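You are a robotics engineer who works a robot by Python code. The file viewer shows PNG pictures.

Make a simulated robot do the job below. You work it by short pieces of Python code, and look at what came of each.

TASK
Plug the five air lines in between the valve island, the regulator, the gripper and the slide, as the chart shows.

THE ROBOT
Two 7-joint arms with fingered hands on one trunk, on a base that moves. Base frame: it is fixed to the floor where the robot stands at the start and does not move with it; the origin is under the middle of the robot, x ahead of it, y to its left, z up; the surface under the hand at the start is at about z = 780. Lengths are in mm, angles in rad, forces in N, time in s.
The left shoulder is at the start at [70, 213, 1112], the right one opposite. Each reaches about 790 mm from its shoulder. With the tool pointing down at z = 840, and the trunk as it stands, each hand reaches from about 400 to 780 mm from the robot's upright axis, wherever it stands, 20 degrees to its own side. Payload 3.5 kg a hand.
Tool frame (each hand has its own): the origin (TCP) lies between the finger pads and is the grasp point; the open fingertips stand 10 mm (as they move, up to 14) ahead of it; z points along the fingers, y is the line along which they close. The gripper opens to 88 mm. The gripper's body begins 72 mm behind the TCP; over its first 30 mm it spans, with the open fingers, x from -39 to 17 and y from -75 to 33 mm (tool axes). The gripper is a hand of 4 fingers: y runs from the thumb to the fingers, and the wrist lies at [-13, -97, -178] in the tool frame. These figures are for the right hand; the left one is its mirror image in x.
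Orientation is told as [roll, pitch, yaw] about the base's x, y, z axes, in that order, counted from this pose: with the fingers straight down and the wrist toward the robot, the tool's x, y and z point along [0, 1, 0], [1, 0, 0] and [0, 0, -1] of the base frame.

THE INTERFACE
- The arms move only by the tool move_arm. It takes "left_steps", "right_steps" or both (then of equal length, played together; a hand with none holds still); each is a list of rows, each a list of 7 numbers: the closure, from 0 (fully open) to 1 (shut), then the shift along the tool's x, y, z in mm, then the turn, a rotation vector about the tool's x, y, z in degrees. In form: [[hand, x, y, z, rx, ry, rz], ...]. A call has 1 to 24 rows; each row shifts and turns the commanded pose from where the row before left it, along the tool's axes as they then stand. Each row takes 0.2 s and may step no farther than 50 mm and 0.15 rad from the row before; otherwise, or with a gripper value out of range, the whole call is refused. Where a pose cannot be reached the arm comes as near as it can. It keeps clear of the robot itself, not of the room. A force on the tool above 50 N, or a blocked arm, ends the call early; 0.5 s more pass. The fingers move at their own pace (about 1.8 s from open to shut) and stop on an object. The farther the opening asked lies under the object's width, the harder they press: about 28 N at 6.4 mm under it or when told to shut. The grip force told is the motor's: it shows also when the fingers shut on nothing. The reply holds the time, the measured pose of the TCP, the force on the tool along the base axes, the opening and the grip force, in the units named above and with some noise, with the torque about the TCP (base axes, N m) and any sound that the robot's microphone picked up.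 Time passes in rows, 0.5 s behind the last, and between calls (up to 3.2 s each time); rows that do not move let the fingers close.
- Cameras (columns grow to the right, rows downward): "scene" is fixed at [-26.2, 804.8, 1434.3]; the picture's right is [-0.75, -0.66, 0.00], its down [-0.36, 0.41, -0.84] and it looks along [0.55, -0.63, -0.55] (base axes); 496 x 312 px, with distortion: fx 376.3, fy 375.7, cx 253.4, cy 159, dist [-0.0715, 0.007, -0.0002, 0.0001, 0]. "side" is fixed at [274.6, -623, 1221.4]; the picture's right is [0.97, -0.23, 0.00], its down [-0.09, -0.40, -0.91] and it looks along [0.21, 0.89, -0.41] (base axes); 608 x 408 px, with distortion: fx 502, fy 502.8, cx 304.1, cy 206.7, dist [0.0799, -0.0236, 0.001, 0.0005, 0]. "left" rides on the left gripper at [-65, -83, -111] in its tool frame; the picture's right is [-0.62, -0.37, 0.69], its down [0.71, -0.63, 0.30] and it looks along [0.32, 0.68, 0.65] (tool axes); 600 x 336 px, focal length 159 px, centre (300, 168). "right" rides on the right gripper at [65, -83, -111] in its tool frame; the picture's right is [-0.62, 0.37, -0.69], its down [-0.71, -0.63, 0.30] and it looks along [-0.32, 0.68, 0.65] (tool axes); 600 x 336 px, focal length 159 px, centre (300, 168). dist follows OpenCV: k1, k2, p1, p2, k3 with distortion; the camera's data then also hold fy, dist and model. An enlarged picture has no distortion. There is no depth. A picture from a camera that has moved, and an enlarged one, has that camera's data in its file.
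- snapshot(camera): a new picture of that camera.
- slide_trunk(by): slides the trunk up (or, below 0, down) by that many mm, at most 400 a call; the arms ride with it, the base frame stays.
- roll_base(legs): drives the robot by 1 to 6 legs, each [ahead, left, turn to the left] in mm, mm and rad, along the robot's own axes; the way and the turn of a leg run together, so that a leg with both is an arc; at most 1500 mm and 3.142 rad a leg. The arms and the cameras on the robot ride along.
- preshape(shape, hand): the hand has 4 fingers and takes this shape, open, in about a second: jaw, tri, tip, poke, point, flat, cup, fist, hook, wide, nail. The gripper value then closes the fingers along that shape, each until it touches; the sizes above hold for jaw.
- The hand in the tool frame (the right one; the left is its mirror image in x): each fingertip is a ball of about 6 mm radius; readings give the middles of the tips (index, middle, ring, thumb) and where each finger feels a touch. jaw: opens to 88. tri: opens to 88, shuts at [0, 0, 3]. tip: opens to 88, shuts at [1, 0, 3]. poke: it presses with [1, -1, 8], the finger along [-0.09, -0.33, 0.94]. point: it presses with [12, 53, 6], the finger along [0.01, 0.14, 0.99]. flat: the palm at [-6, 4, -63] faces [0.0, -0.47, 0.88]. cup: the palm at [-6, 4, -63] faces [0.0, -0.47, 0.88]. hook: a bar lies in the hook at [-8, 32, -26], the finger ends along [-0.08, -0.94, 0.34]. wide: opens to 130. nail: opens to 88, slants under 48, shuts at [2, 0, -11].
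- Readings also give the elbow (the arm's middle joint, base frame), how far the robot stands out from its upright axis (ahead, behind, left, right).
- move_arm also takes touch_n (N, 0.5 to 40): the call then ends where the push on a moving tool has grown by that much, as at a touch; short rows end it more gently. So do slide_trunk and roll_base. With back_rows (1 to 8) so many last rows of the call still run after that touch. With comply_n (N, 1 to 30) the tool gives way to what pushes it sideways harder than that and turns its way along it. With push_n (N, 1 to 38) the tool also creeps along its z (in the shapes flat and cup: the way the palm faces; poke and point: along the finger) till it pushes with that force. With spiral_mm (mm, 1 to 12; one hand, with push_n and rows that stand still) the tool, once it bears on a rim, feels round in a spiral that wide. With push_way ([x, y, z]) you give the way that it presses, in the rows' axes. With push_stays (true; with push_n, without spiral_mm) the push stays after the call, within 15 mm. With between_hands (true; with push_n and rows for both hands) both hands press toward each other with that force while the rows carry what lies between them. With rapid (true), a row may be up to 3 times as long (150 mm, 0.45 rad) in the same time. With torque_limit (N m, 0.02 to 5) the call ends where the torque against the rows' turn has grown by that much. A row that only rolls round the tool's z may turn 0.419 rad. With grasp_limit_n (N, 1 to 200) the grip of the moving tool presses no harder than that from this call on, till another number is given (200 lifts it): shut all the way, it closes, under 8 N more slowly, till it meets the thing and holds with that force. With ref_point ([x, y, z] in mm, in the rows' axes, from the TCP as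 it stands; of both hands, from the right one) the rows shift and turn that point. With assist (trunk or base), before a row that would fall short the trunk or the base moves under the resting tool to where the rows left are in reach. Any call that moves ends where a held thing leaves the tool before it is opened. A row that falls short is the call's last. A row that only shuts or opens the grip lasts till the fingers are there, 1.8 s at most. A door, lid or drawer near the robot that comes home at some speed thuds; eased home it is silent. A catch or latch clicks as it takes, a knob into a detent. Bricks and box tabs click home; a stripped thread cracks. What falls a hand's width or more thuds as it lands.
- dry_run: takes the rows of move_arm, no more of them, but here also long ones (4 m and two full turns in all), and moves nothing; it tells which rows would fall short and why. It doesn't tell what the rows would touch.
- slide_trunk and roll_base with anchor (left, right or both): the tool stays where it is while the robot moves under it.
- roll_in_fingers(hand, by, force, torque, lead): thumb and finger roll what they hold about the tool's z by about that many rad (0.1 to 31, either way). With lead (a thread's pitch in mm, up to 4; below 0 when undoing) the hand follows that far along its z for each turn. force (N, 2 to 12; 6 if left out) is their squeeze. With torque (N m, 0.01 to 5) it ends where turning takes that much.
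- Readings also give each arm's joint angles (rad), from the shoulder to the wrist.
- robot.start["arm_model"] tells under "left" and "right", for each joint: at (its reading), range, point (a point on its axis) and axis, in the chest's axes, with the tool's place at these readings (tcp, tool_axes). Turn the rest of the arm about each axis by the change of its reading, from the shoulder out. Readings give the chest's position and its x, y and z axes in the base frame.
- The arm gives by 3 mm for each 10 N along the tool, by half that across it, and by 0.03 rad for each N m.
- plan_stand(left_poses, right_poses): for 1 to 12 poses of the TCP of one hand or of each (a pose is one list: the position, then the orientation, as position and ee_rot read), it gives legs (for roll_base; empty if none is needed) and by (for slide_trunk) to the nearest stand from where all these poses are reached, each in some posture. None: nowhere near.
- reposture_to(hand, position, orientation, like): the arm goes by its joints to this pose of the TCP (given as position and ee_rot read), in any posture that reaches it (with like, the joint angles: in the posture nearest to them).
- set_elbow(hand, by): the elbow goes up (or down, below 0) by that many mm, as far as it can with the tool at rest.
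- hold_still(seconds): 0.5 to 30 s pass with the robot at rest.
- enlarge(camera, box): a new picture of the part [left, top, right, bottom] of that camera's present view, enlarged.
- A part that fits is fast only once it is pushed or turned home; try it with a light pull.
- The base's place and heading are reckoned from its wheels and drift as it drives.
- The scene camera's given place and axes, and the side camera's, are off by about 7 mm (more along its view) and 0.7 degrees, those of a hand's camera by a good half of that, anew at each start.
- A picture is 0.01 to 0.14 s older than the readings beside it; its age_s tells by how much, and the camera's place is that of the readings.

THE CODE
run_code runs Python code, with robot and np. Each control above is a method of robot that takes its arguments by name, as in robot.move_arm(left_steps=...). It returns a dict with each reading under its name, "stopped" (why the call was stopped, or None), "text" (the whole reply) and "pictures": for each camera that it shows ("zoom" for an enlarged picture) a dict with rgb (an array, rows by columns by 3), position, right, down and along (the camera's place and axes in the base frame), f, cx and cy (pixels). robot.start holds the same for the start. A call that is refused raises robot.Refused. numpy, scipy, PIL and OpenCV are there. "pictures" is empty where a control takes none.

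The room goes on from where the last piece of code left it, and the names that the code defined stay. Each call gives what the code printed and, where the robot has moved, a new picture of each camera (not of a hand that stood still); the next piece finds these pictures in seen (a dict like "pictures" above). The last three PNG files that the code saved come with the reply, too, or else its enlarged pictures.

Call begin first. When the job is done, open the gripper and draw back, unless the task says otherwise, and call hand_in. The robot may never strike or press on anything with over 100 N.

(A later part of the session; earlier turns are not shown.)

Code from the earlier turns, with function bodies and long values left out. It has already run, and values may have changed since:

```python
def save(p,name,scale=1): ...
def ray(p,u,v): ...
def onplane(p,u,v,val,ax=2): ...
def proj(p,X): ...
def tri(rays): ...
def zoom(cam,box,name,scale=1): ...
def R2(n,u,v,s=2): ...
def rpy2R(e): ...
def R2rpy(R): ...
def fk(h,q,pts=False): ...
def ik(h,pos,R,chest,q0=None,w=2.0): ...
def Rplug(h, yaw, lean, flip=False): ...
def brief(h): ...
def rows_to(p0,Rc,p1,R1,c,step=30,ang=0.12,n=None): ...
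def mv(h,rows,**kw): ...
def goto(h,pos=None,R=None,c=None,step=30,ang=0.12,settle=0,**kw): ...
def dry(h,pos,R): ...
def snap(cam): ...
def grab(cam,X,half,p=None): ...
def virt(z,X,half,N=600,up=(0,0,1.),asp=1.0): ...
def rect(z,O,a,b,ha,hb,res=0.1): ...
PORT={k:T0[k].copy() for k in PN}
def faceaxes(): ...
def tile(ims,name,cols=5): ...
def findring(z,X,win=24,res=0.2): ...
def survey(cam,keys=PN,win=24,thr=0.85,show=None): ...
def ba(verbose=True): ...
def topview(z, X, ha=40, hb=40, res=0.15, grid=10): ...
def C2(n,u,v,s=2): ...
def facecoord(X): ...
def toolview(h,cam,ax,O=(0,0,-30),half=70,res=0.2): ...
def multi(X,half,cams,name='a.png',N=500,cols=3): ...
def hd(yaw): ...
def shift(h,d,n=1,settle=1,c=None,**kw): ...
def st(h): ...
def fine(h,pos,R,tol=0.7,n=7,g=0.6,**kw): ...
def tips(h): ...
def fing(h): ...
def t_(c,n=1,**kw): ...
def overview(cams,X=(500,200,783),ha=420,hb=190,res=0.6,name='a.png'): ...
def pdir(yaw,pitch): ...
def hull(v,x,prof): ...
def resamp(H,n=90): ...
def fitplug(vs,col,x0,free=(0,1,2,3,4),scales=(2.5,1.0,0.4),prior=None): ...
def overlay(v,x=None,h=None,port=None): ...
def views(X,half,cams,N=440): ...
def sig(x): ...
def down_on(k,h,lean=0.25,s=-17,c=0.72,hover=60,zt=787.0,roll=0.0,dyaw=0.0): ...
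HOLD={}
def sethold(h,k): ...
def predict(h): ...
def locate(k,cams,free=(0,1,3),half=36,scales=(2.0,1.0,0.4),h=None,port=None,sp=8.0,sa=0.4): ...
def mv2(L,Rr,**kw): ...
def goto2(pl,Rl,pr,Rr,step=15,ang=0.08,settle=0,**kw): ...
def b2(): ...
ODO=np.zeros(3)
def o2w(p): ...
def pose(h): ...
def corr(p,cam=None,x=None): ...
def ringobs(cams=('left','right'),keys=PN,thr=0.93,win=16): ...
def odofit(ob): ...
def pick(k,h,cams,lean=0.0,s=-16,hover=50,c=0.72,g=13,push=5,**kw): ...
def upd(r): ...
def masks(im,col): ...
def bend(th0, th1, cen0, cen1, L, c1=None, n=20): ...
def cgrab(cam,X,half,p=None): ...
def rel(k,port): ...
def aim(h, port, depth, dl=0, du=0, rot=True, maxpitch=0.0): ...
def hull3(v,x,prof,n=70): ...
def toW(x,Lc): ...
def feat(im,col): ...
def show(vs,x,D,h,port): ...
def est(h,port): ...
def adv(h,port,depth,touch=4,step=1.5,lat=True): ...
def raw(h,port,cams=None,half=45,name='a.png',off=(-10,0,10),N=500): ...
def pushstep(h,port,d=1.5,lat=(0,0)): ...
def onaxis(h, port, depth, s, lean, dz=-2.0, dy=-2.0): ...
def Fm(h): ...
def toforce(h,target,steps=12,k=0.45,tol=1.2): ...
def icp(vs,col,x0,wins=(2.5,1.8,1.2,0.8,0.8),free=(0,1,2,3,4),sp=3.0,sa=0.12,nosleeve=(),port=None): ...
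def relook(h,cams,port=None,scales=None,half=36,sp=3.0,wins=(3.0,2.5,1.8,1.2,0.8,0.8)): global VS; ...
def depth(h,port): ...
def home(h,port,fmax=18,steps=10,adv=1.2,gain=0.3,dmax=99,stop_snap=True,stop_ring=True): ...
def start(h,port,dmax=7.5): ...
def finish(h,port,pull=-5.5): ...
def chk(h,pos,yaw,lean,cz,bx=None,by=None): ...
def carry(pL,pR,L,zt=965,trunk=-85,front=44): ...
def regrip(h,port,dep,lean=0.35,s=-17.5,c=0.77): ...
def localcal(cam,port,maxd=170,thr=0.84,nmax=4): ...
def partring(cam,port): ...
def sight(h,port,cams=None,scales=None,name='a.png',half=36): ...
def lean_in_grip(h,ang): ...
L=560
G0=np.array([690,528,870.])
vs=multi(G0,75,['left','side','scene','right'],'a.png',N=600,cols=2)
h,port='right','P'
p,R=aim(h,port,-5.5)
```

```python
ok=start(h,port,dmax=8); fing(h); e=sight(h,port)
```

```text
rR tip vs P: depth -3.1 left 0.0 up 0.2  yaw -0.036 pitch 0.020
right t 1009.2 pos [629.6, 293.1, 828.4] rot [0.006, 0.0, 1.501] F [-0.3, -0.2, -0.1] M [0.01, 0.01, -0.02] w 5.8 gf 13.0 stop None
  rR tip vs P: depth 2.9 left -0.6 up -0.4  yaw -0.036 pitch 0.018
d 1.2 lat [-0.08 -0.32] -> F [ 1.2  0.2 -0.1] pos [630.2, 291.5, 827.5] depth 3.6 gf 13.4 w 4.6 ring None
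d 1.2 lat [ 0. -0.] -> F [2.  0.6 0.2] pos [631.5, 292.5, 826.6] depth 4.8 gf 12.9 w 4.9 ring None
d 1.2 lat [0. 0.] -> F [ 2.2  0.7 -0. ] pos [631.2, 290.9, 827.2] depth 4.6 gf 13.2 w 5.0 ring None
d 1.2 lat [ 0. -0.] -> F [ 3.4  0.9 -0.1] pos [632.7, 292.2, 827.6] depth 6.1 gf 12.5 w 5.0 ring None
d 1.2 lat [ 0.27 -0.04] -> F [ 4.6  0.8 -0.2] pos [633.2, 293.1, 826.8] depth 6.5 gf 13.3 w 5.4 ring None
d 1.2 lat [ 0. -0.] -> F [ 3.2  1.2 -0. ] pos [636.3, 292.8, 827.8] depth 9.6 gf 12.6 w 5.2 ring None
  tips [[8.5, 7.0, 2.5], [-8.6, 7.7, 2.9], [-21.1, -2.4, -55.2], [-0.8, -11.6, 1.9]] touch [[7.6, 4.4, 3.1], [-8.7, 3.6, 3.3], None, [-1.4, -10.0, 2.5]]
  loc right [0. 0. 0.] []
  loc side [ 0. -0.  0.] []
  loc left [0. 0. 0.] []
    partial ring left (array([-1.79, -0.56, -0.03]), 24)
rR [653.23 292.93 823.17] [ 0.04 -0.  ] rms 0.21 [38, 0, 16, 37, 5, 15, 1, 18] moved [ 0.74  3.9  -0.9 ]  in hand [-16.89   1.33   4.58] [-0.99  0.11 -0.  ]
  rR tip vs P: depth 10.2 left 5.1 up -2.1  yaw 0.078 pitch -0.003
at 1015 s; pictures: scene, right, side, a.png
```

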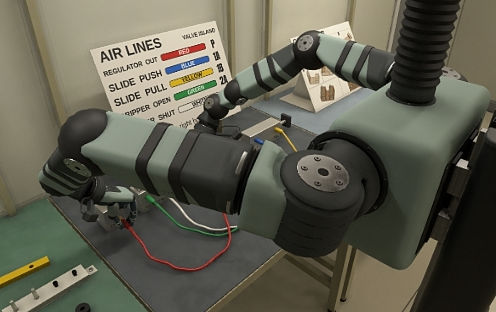

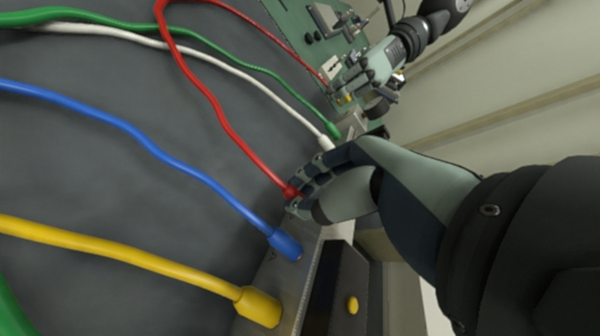

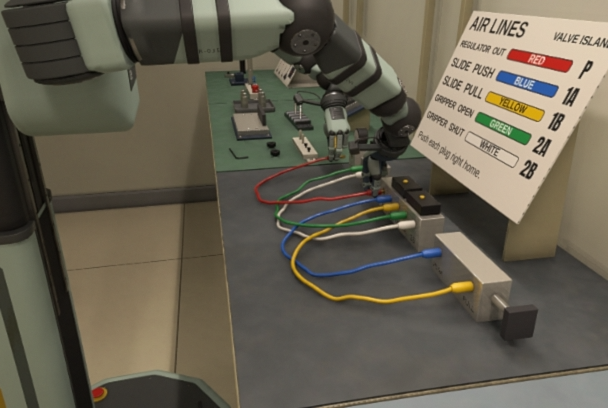

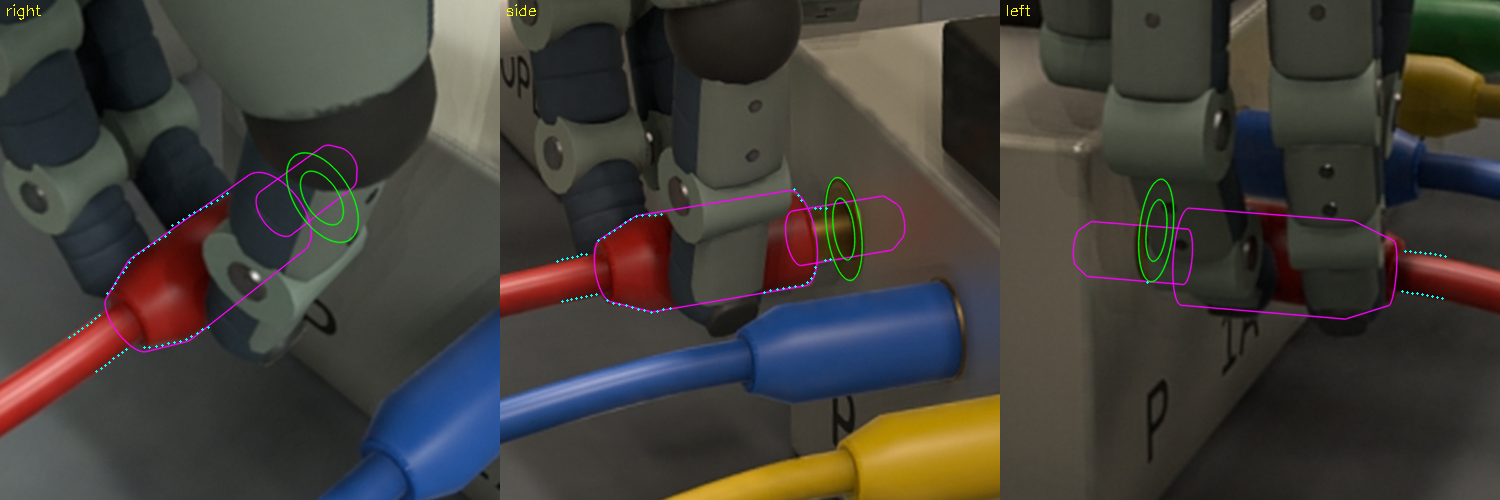

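```python
HOLD[h]=('rR',np.array([-16.42,-2.61,3.69]),np.array([-1.,0.02,-0.02]))
ODO[1]=-0.8
regrip(h,port,9.5); raw(h,port)
```

```text
force [ 1.2  0.7 -0.4] pos [634.9, 291.2, 827.9]
right t 1018.5 pos [635.2, 290.7, 827.5] rot [0.002, 0.001, 1.5] F [0.5, -0.9, 0.2] M [-0.02, -0.01, 0.0] w 18.9 gf 0.0 stop None
  tips [[6.7, 16.2, 4.3], [-8.6, 15.4, 4.2], [-21.6, -5.4, -47.4], [-0.7, -17.0, 3.2]] touch None
right t 1022.1 pos [634.7, 290.7, 826.1] rot [-0.348, -0.002, 1.53] F [0.1, 0.2, -0.6] M [-0.01, 0.0, -0.03] w 18.9 gf 0.0 stop None
  tips [[6.7, 16.2, 4.3], [-8.6, 15.4, 4.2], [-21.6, -5.4, -47.4], [-0.7, -17.0, 3.2]] touch None
right t 1025.2 pos [634.5, 290.8, 826.0] rot [-0.348, -0.002, 1.53] F [-0.6, 0.2, -0.2] M [0.01, 0.03, 0.04] w 6.0 gf 15.1 stop None
  tips [[8.0, 9.0, 4.2], [-8.5, 9.9, 2.6], [-21.3, -3.4, -55.1], [0.1, -10.6, 2.5]] touch [[5.8, 5.9, 2.7], [-8.2, 6.1, 3.3], None, [-0.2, -6.8, 2.9]]
at 1026 s; pictures: scene, right, side, a.png
```

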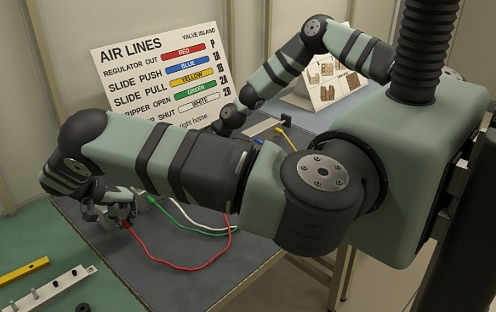

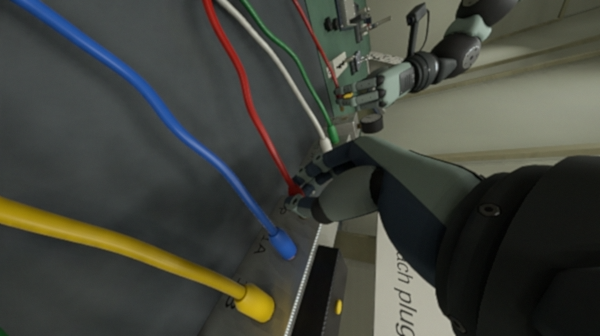

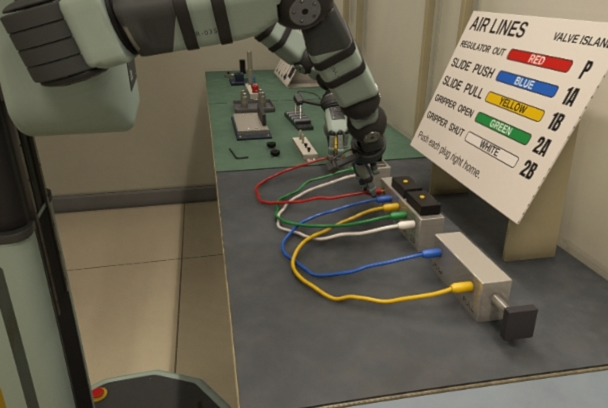

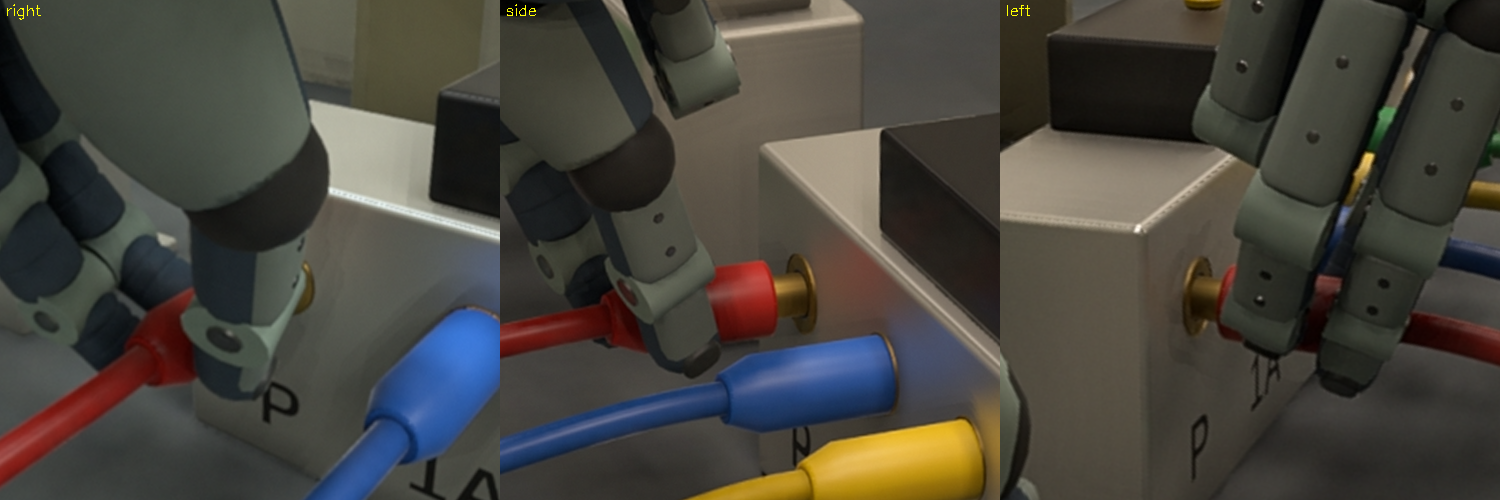

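```python
sn=home(h,port,fmax=18,steps=20); print('snapped',sn)
raw(h,port,name='a.png')
```

```text
d 1.2 lat [ 0. -0.] -> F [ 1.3 -0.2  0.3] pos [633.7, 292.8, 826.6] depth 8.6 gf 14.9 w 5.4 ring None
d 1.2 lat [-0.  0.] -> F [ 3.5  0.1 -0.3] pos [634.7, 291.7, 828.5] depth 9.7 gf 14.8 w 5.3 ring None
d 1.2 lat [ 0. -0.] -> F [ 5.7 -0.1 -0.3] pos [635.0, 291.8, 828.1] depth 10.0 gf 15.2 w 6.0 ring None
d 1.2 lat [-0. -0.] -> F [ 6.5 -0.7  0.1] pos [634.5, 291.8, 828.0] depth 9.5 gf 15.3 w 6.0 ring None
d 1.2 lat [-0.  0.] -> F [ 8.8 -0.6 -0.2] pos [634.9, 291.9, 828.4] depth 9.9 gf 15.4 w 5.3 ring None
d 1.2 lat [-0. -0.] -> F [10.2  0.   0.1] pos [635.0, 291.6, 826.4] depth 10.0 gf 14.3 w 5.7 ring None
d 1.2 lat [0. 0.] -> F [11.7 -1.3 -0.3] pos [635.4, 291.7, 826.1] depth 10.4 gf 15.5 w 5.8 ring None
d 1.2 lat [-0.38 -0.08] -> F [14.  -1.5  0.8] pos [634.8, 292.9, 826.6] depth 9.7 gf 14.9 w 6.2 ring None
d 1.2 lat [-0.46  0.23] -> F [15.3 -1.3  0.3] pos [635.6, 291.7, 827.2] depth 10.6 gf 14.6 w 5.3 ring None
d 1.2 lat [-0.38  0.1 ] -> F [15.2 -1.2  0.6] pos [636.6, 291.1, 826.8] depth 11.6 gf 15.5 w 5.2 ring None
  >> heard: snap
d 1.2 lat [-0.36  0.17] -> F [12.1 -0.9 -0.9] pos [641.0, 291.6, 827.3] depth 16.0 gf 15.0 w 5.2 ring None
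snapped True
at 1037 s; pictures: scene, right, side, a.png
```

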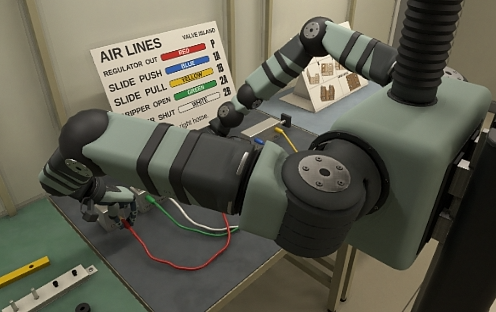

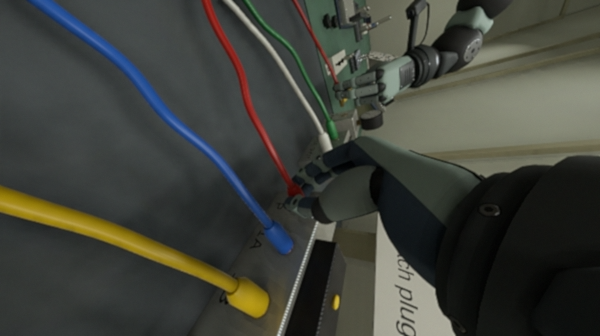

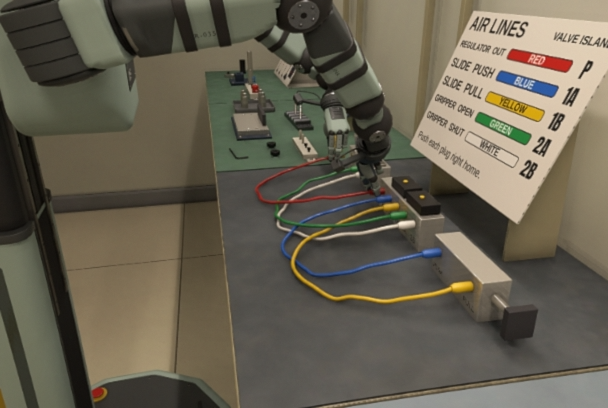

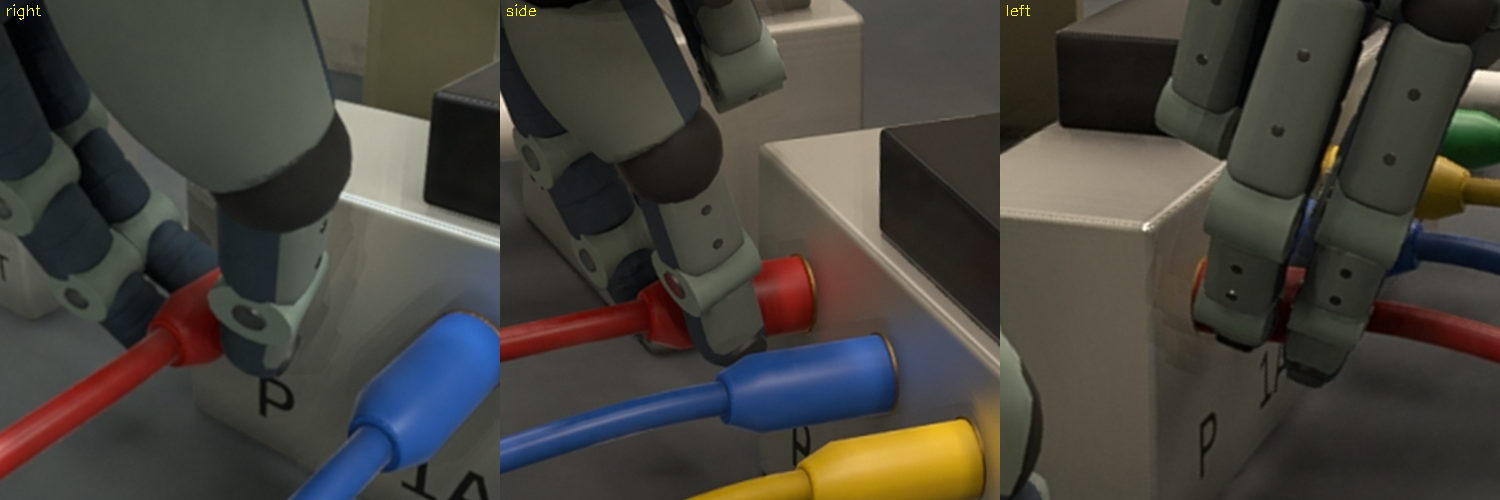

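```python
finish(h,port)
goto('right',[600,305,895],Rplug('right',-0.08,0),step=15); brief('right')
raw('right','P',cams=['right','side','left'],name='b.png')
h,port='left','OUT'
sight(h,port,name='a.png')
```

```text
force [13.1 -0.7 -1.4] pos [641.3, 291.2, 827.4]
force [-5.2  0.7 -0.1] pos [638.4, 290.1, 826.9]
force [5.6 1.5 0.1] pos [640.1, 290.4, 826.0]
force [-0.2  0.3  0.3] pos [639.3, 290.6, 826.1]
right t 1052.1 pos [638.7, 291.9, 827.2] rot [-0.35, -0.001, 1.531] F [-0.3, -0.5, -1.3] M [0.03, -0.02, -0.01] w 21.9 gf 0.1 stop None
  tips [[6.2, 16.7, 2.9], [-8.0, 16.5, 4.5], [-21.3, -6.1, -45.6], [0.2, -18.0, 2.6]] touch None
right t 1055.0 pos [613.4, 290.8, 880.1] rot [-0.351, 0.001, 1.53] F [0.7, 0.2, -0.1] M [0.02, 0.02, -0.01] w 21.9 gf 0.1 stop None
right t 1056.2 pos [600.7, 306.8, 894.4] rot [0.003, -0.01, 1.491] F [-1.8, 0.2, -0.2] M [0.02, -0.03, 0.01] w 21.9 gf 0.0 stop None
  loc left [0. 0. 0.] []
    partial ring left (array([-0.68,  0.47, -0.95]), 38)
  loc scene [-0.  0. -0.] []
  loc right [ 0.58 -0.75 -0.84] [('OUT', 0.85, [0.6, -0.8, -0.8])]
rL [635.96 527.25 824.66] [-0.08  0.06] rms 0.23 [43, 1, 17, 48, 16, 9, 27, 19] moved [ 0.39  0.81 -1.22]  in hand [15.04 -2.92  3.72] [ 1.    0.03 -0.06]
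  rL tip vs OUT: depth -16.8 left -2.9 up 0.8  yaw -0.040 pitch 0.056
at 1056 s; pictures: scene, right, side, b.png, a.png
```

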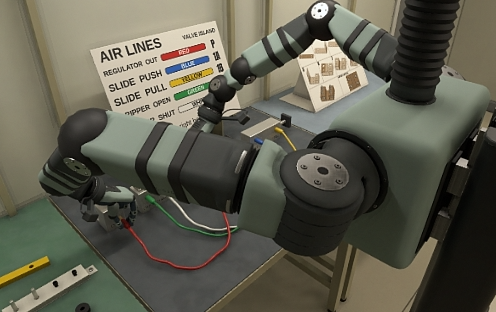

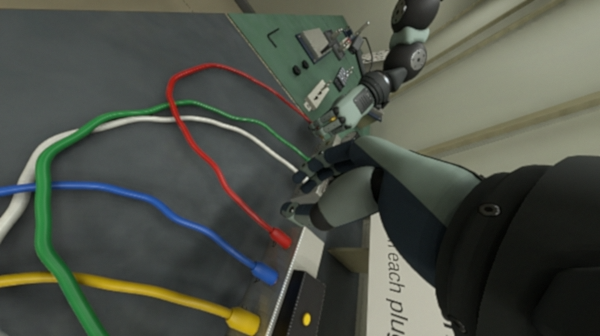

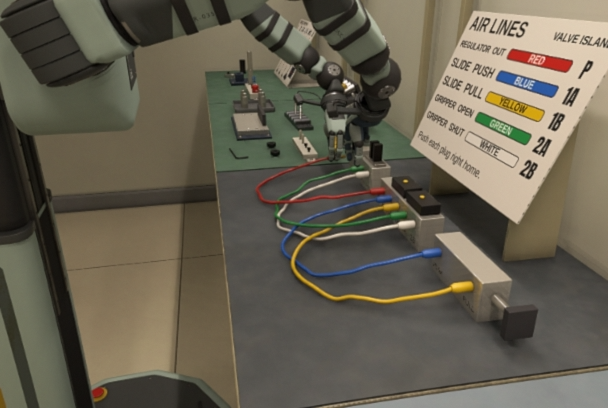

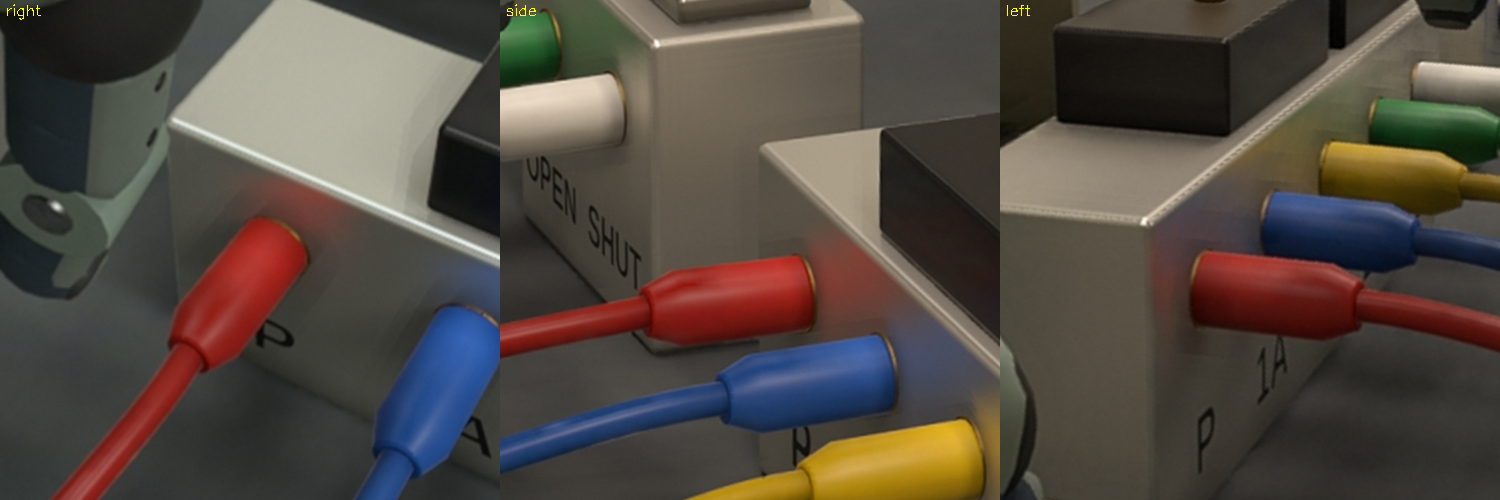

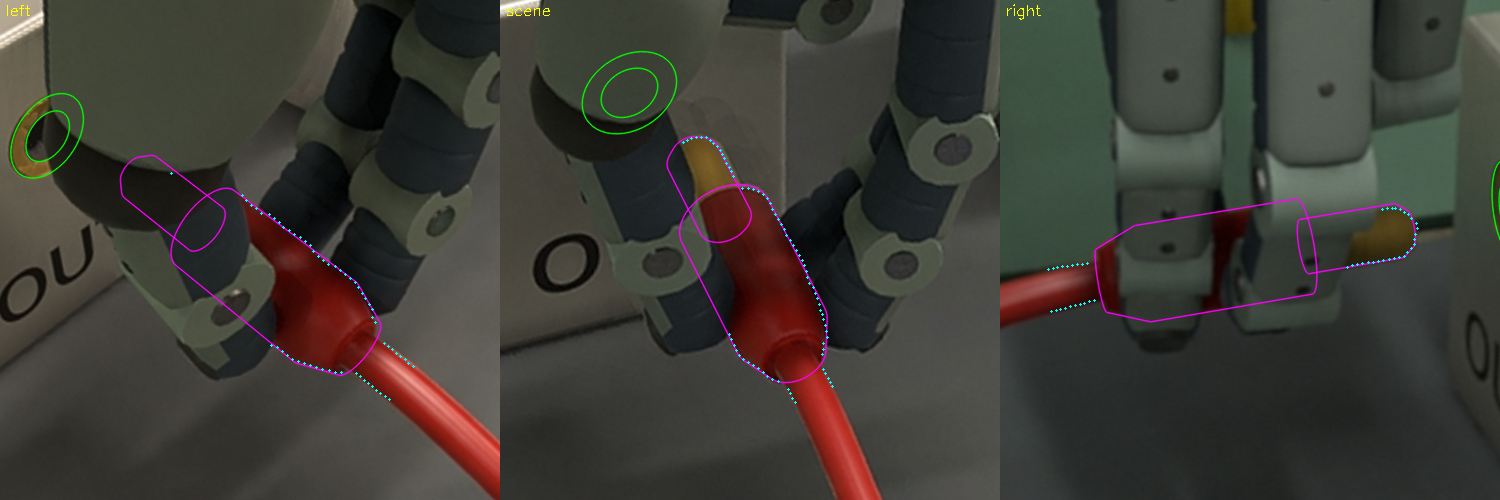

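```python
brief(h); fing(h)
p,R=aim(h,port,-6.5); goto(h,p,R,step=4,touch_n=3); fine(h,p,R,tol=0.6); brief(h); fing(h); sight(h,port)
```

```text
left t 1056.2 pos [620.8, 525.9, 828.4] rot [-0.001, -0.003, -1.621] F [0.9, -0.1, -0.7] M [0.0, -0.03, -0.02] w 4.3 gf 12.5 stop None
  tips [[-7.0, 6.6, 3.9], [6.9, 7.9, 3.7], [20.4, -4.6, -55.0], [1.7, -12.4, 2.8]] touch [[-7.2, 3.7, 4.1], [7.9, 4.5, 3.3], None, [0.9, -8.9, 2.5]]
left t 1060.5 pos [631.4, 528.1, 827.7] rot [0.001, -0.002, -1.583] F [0.4, -0.1, -0.2] M [0.01, -0.03, 0.0] w 4.3 gf 12.9 stop None
  tips [[-7.0, 6.6, 3.9], [6.9, 7.9, 3.7], [20.4, -4.6, -55.0], [1.7, -12.4, 2.8]] touch [[-6.7, 4.2, 3.7], [8.6, 4.7, 2.9], None, [1.3, -8.8, 2.6]]
  loc left [0. 0. 0.] []
  loc scene [-0.  0. -0.] []
  loc right [0. 0. 0.] []
    partial ring right (array([ 0.69, -0.83, -0.87]), 72)
rL [646.89 530.02 824.55] [-0.03  0.05] rms 0.28 [36, 3, 17, 41, 14, 10, 19, 18] moved [ 0.41 -0.01  0.56]  in hand [15.45 -2.92  3.16] [ 1.    0.02 -0.05]
  rL tip vs OUT: depth -6.0 left 1.1 up 0.6  yaw 0.012 pitch 0.051
at 1061 s; pictures: scene, left, side, a.png
```

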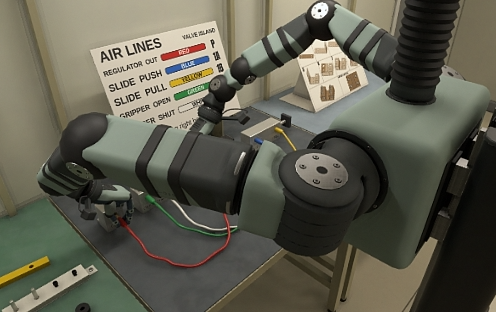

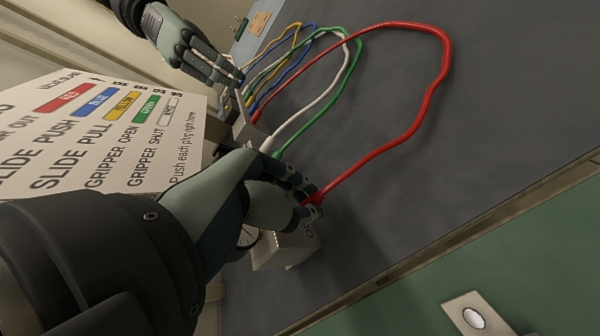

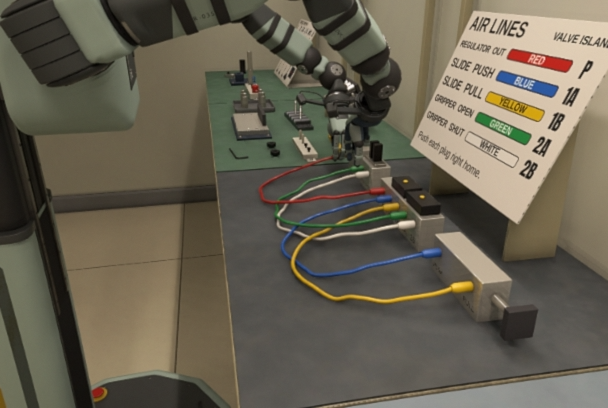

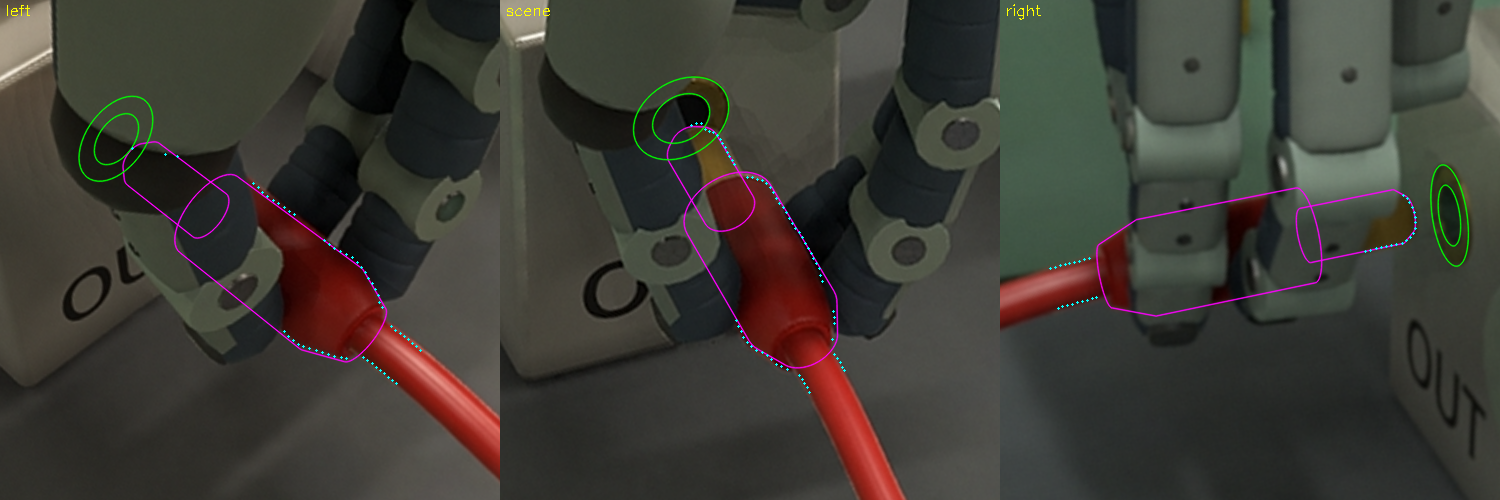

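```python
ok=start(h,port,dmax=6.5); fing(h); e=sight(h,port)
vs=multi(PORT['OUT']+[-5,0,35],60,['left','scene','right'],'b.png',N=500)
```

```text
rL tip vs OUT: depth -3.4 left -0.5 up -0.1  yaw 0.012 pitch 0.050
left t 1064.9 pos [641.7, 526.5, 826.7] rot [0.0, -0.002, -1.583] F [-1.7, 0.8, 0.5] M [-0.03, 0.01, 0.03] w 4.3 gf 13.6 stop None
  rL tip vs OUT: depth 4.4 left -0.1 up -0.5  yaw 0.012 pitch 0.050
d 1.2 lat [ 0. -0.] -> F [ 2.4  0.  -0.2] pos [643.3, 527.6, 826.9] depth 5.9 gf 12.8 w 4.3 ring None
d 1.2 lat [ 0. -0.] -> F [ 3.8 -0.1 -0.1] pos [643.5, 527.9, 827.6] depth 6.1 gf 12.7 w 4.3 ring None
d 1.2 lat [-0. -0.] -> F [ 5.2 -0.2 -0.1] pos [643.4, 527.0, 826.0] depth 6.1 gf 13.0 w 4.3 ring None
d 1.2 lat [-0. -0.] -> F [ 6.6  0.2 -0.2] pos [643.8, 526.6, 826.5] depth 6.5 gf 13.2 w 4.4 ring None
d 1.2 lat [ 0. -0.] -> F [ 8.2 -0.1  1. ] pos [645.7, 528.0, 826.6] depth 8.3 gf 13.1 w 4.4 ring None
  tips [[-7.0, 6.6, 3.9], [8.4, 9.0, 3.2], [20.4, -4.6, -55.0], [0.1, -13.6, 3.5]] touch [[-7.4, 3.6, 4.3], [8.3, 4.0, 3.1], None, [-0.3, -9.4, 3.0]]
  loc left [0. 0. 0.] []
  loc scene [-0.  0. -0.] []
  loc right [0. 0. 0.] []
rL [659.71 528.77 823.88] [-0.03  0.04] rms 0.25 [43, 1, 18, 43, 2, 9, 0, 18] moved [-1.46 -1.13  0.56]  in hand [14.   -1.76  2.62] [ 1.    0.01 -0.05]
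  rL tip vs OUT: depth 6.9 left 0.4 up -0.2  yaw 0.014 pitch 0.045
at 1070 s; pictures: scene, left, side, a.png, b.png
```

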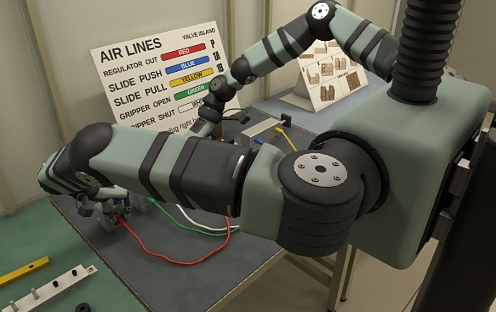

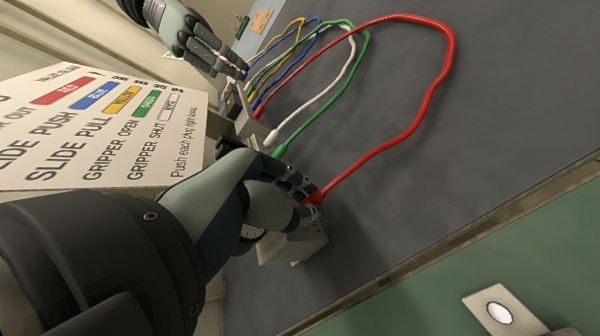

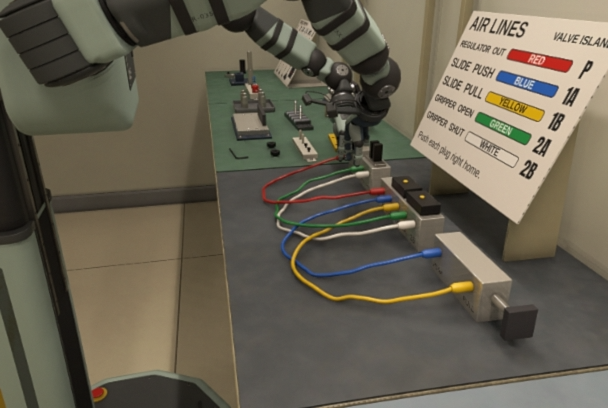

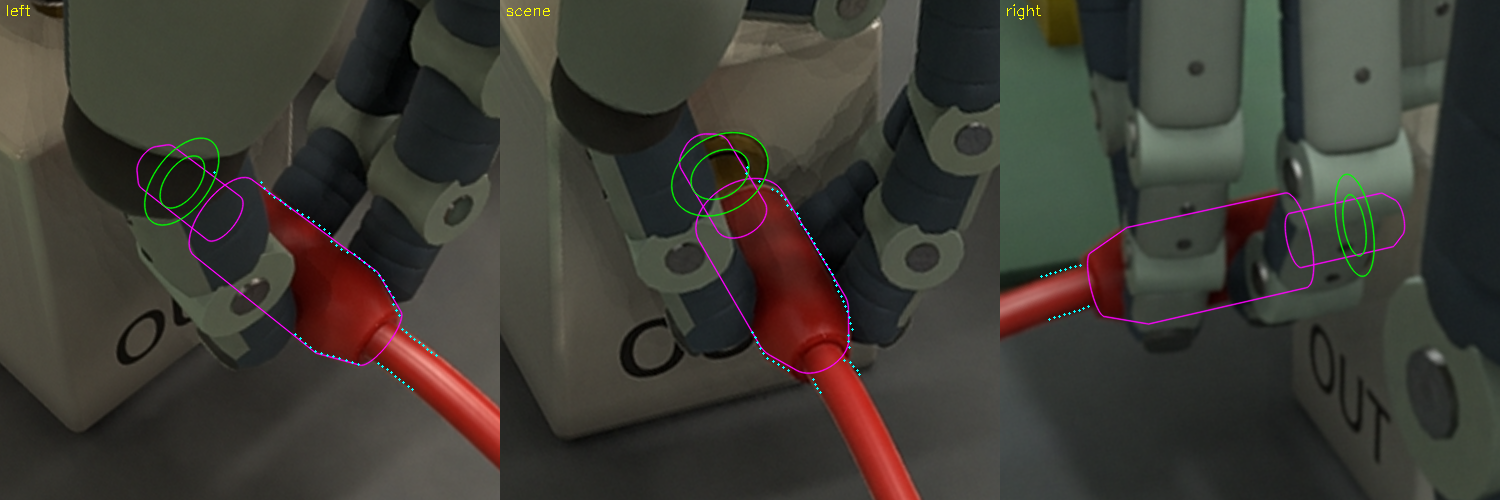

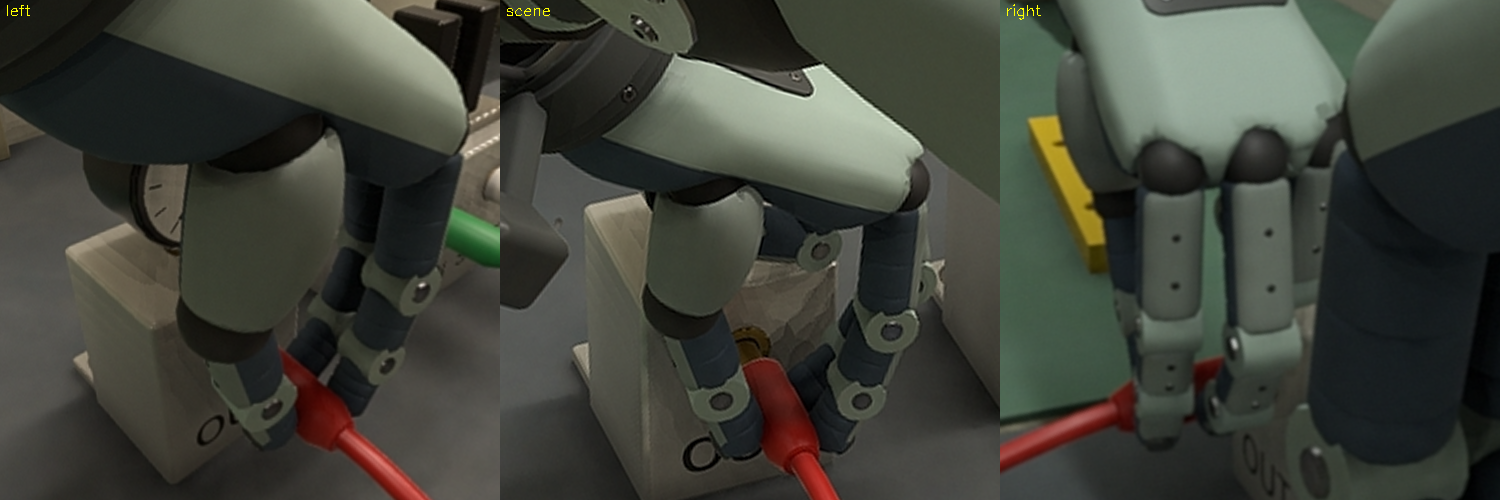

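```python
brief(h)
regrip(h,port,6.9); raw(h,port)
```

```text
left t 1069.9 pos [645.7, 528.0, 826.6] rot [-0.007, -0.003, -1.584] F [-8.3, -0.4, 1.4] M [0.03, 0.02, 0.05] w 4.4 gf 13.1 stop None
force [0.6 1.1 0.2] pos [642.7, 528.7, 827.5]
left t 1075.0 pos [642.9, 528.7, 826.4] rot [-0.002, -0.001, -1.584] F [-0.4, -0.4, -0.3] M [-0.04, -0.02, 0.01] w 18.7 gf 0.0 stop None
  tips [[-6.9, 16.7, 3.8], [6.6, 16.4, 3.3], [21.5, -6.0, -47.3], [-0.4, -17.4, 2.6]] touch None
left t 1077.6 pos [641.5, 529.9, 825.9] rot [0.35, -0.008, -1.613] F [0.0, -0.1, 0.0] M [0.0, 0.0, 0.03] w 18.7 gf 0.1 stop None
  tips [[-6.9, 16.7, 3.8], [6.6, 16.4, 3.3], [21.5, -6.0, -47.3], [-0.4, -17.4, 2.6]] touch None
left t 1080.6 pos [641.8, 529.8, 825.8] rot [0.351, -0.006, -1.612] F [1.2, 0.6, 1.2] M [0.02, -0.02, -0.01] w 6.5 gf 15.7 stop None
  tips [[-8.6, 8.1, 3.1], [5.9, 10.3, 2.8], [21.5, -4.8, -56.0], [-0.2, -11.3, 3.0]] touch [[-7.2, 4.6, 3.1], [6.3, 6.3, 3.1], None, [0.5, -6.9, 3.0]]
at 1081 s; pictures: scene, left, side, a.png
```

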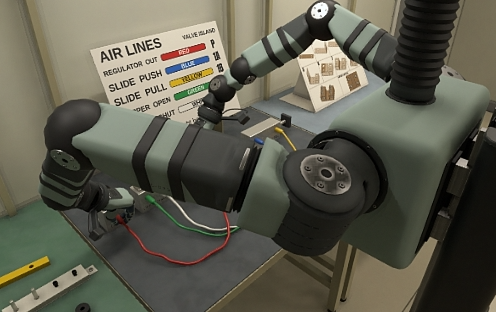

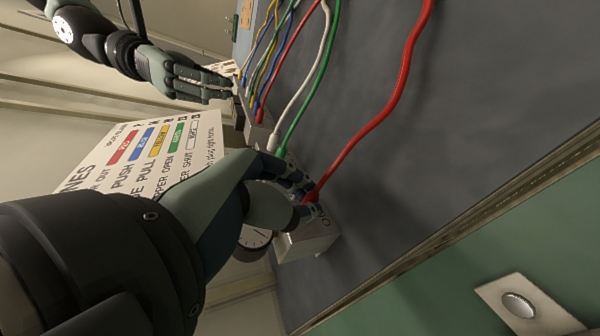

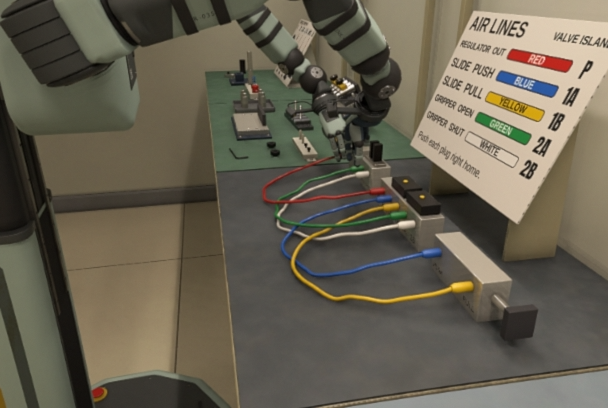

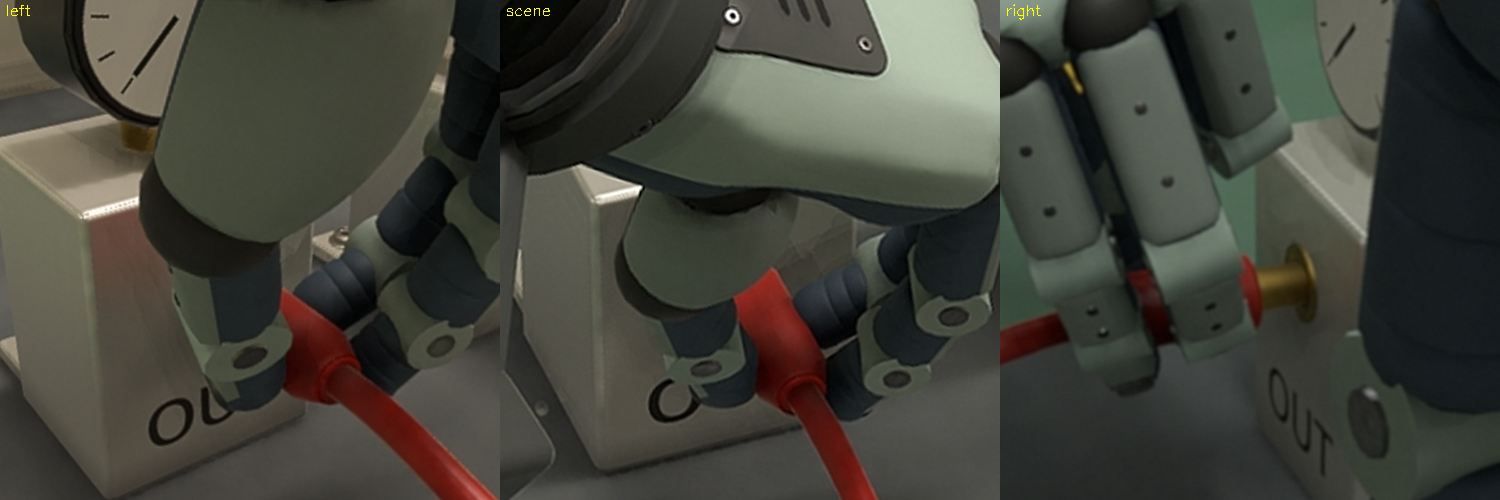

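```python
sn=home(h,port,fmax=18,steps=22); print('snapped',sn)
raw(h,port,name='a.png')
```

```text
d 1.2 lat [ 0.2  -0.23] -> F [ 2.4  0.1 -0.6] pos [641.9, 530.3, 827.0] depth 7.0 gf 15.2 w 6.4 ring None
d 1.2 lat [ 0. -0.] -> F [ 3.4 -0.9  0.2] pos [643.2, 529.6, 826.1] depth 8.3 gf 15.3 w 6.5 ring None
d 1.2 lat [-0.26  0.06] -> F [ 3.4 -0.6 -0.4] pos [643.8, 530.5, 826.3] depth 8.9 gf 15.1 w 6.5 ring None
d 1.2 lat [-0. -0.] -> F [ 3.5 -0.6  0. ] pos [643.9, 529.6, 827.0] depth 9.0 gf 14.7 w 6.4 ring None
d 1.2 lat [-0.  0.] -> F [ 5.1 -1.3  0.1] pos [644.3, 529.3, 827.0] depth 9.4 gf 14.9 w 6.9 ring None
d 1.2 lat [-0.39  0.02] -> F [ 6.3 -0.9 -0. ] pos [645.2, 528.6, 826.3] depth 10.3 gf 15.0 w 6.7 ring None
d 1.2 lat [-0.28 -0.01] -> F [ 6.6 -0.6 -0.5] pos [645.1, 528.5, 826.3] depth 10.2 gf 15.5 w 6.5 ring None
d 1.2 lat [-0. -0.] -> F [ 8.1 -0.7 -0.1] pos [646.5, 529.8, 825.9] depth 11.6 gf 15.3 w 6.5 ring None
d 1.2 lat [-0. -0.] -> F [ 9.2 -0.4  0.3] pos [646.7, 529.9, 825.7] depth 11.8 gf 15.4 w 6.5 ring None
d 1.2 lat [-0.  0.] -> F [10.6 -0.5  0. ] pos [647.7, 529.5, 826.7] depth 12.8 gf 15.3 w 6.4 ring None
d 1.2 lat [-0.  0.] -> F [12.7  0.2  0.9] pos [648.5, 529.5, 826.0] depth 13.6 gf 15.4 w 6.4 ring None
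d 1.2 lat [0.06 0.28] -> F [13.5  0.5  0.6] pos [649.0, 529.4, 826.3] depth 14.1 gf 14.6 w 6.4 ring None
  >> heard: snap
d 1.2 lat [0. 0.] -> F [ 9.9 -0.3  0. ] pos [651.7, 530.8, 827.0] depth 16.7 gf 15.0 w 6.2 ring None
snapped True
at 1094 s; pictures: scene, left, side, a.png
```

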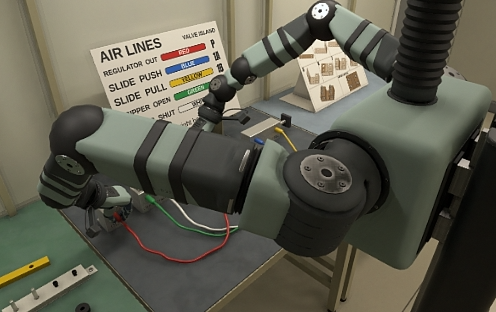

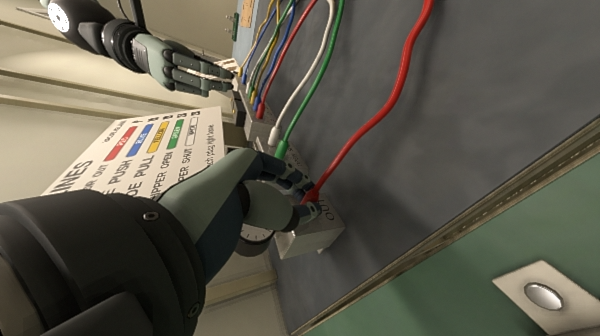

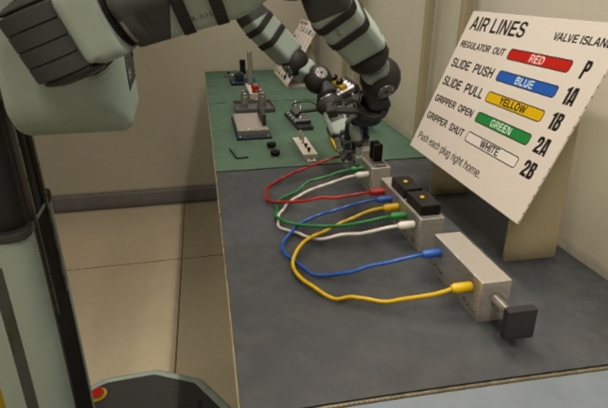

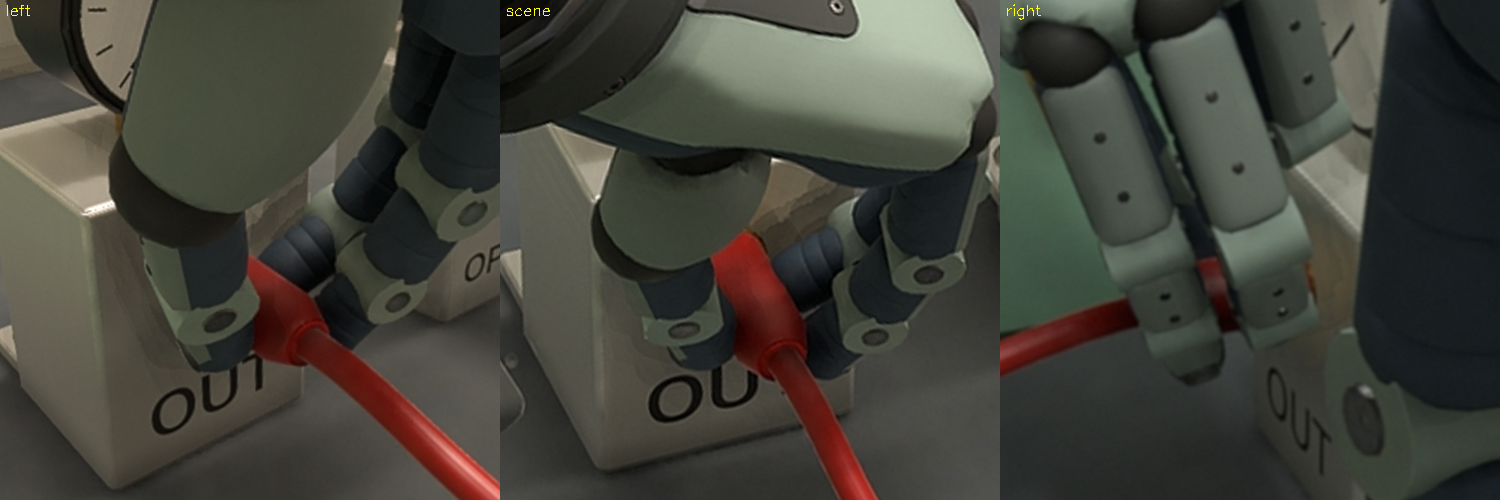

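```python
finish(h,port)
raw(h,port,cams=['left','scene','right'],name='a.png')
```

```text
force [13.3 -0.2 -0. ] pos [652.2, 529.3, 825.8]
force [-5.2 -0.3  0.2] pos [649.1, 528.9, 827.0]
force [ 4.6 -0.3  1.3] pos [651.2, 528.7, 826.3]
force [0.6 0.7 0.3] pos [649.8, 528.1, 826.5]
left t 1107.1 pos [649.7, 527.8, 826.3] rot [0.352, -0.002, -1.613] F [-0.6, -0.4, 0.2] M [-0.01, -0.02, 0.0] w 19.5 gf 0.1 stop None
  tips [[-7.5, 15.2, 3.7], [7.6, 15.6, 3.1], [20.6, -6.6, -46.8], [-0.1, -15.9, 3.0]] touch None
left t 1110.1 pos [624.6, 529.2, 880.6] rot [0.352, -0.002, -1.612] F [0.1, 0.3, 0.4] M [-0.02, 0.0, 0.01] w 19.5 gf 0.1 stop None
at 1110 s; pictures: scene, left, side, a.png
```

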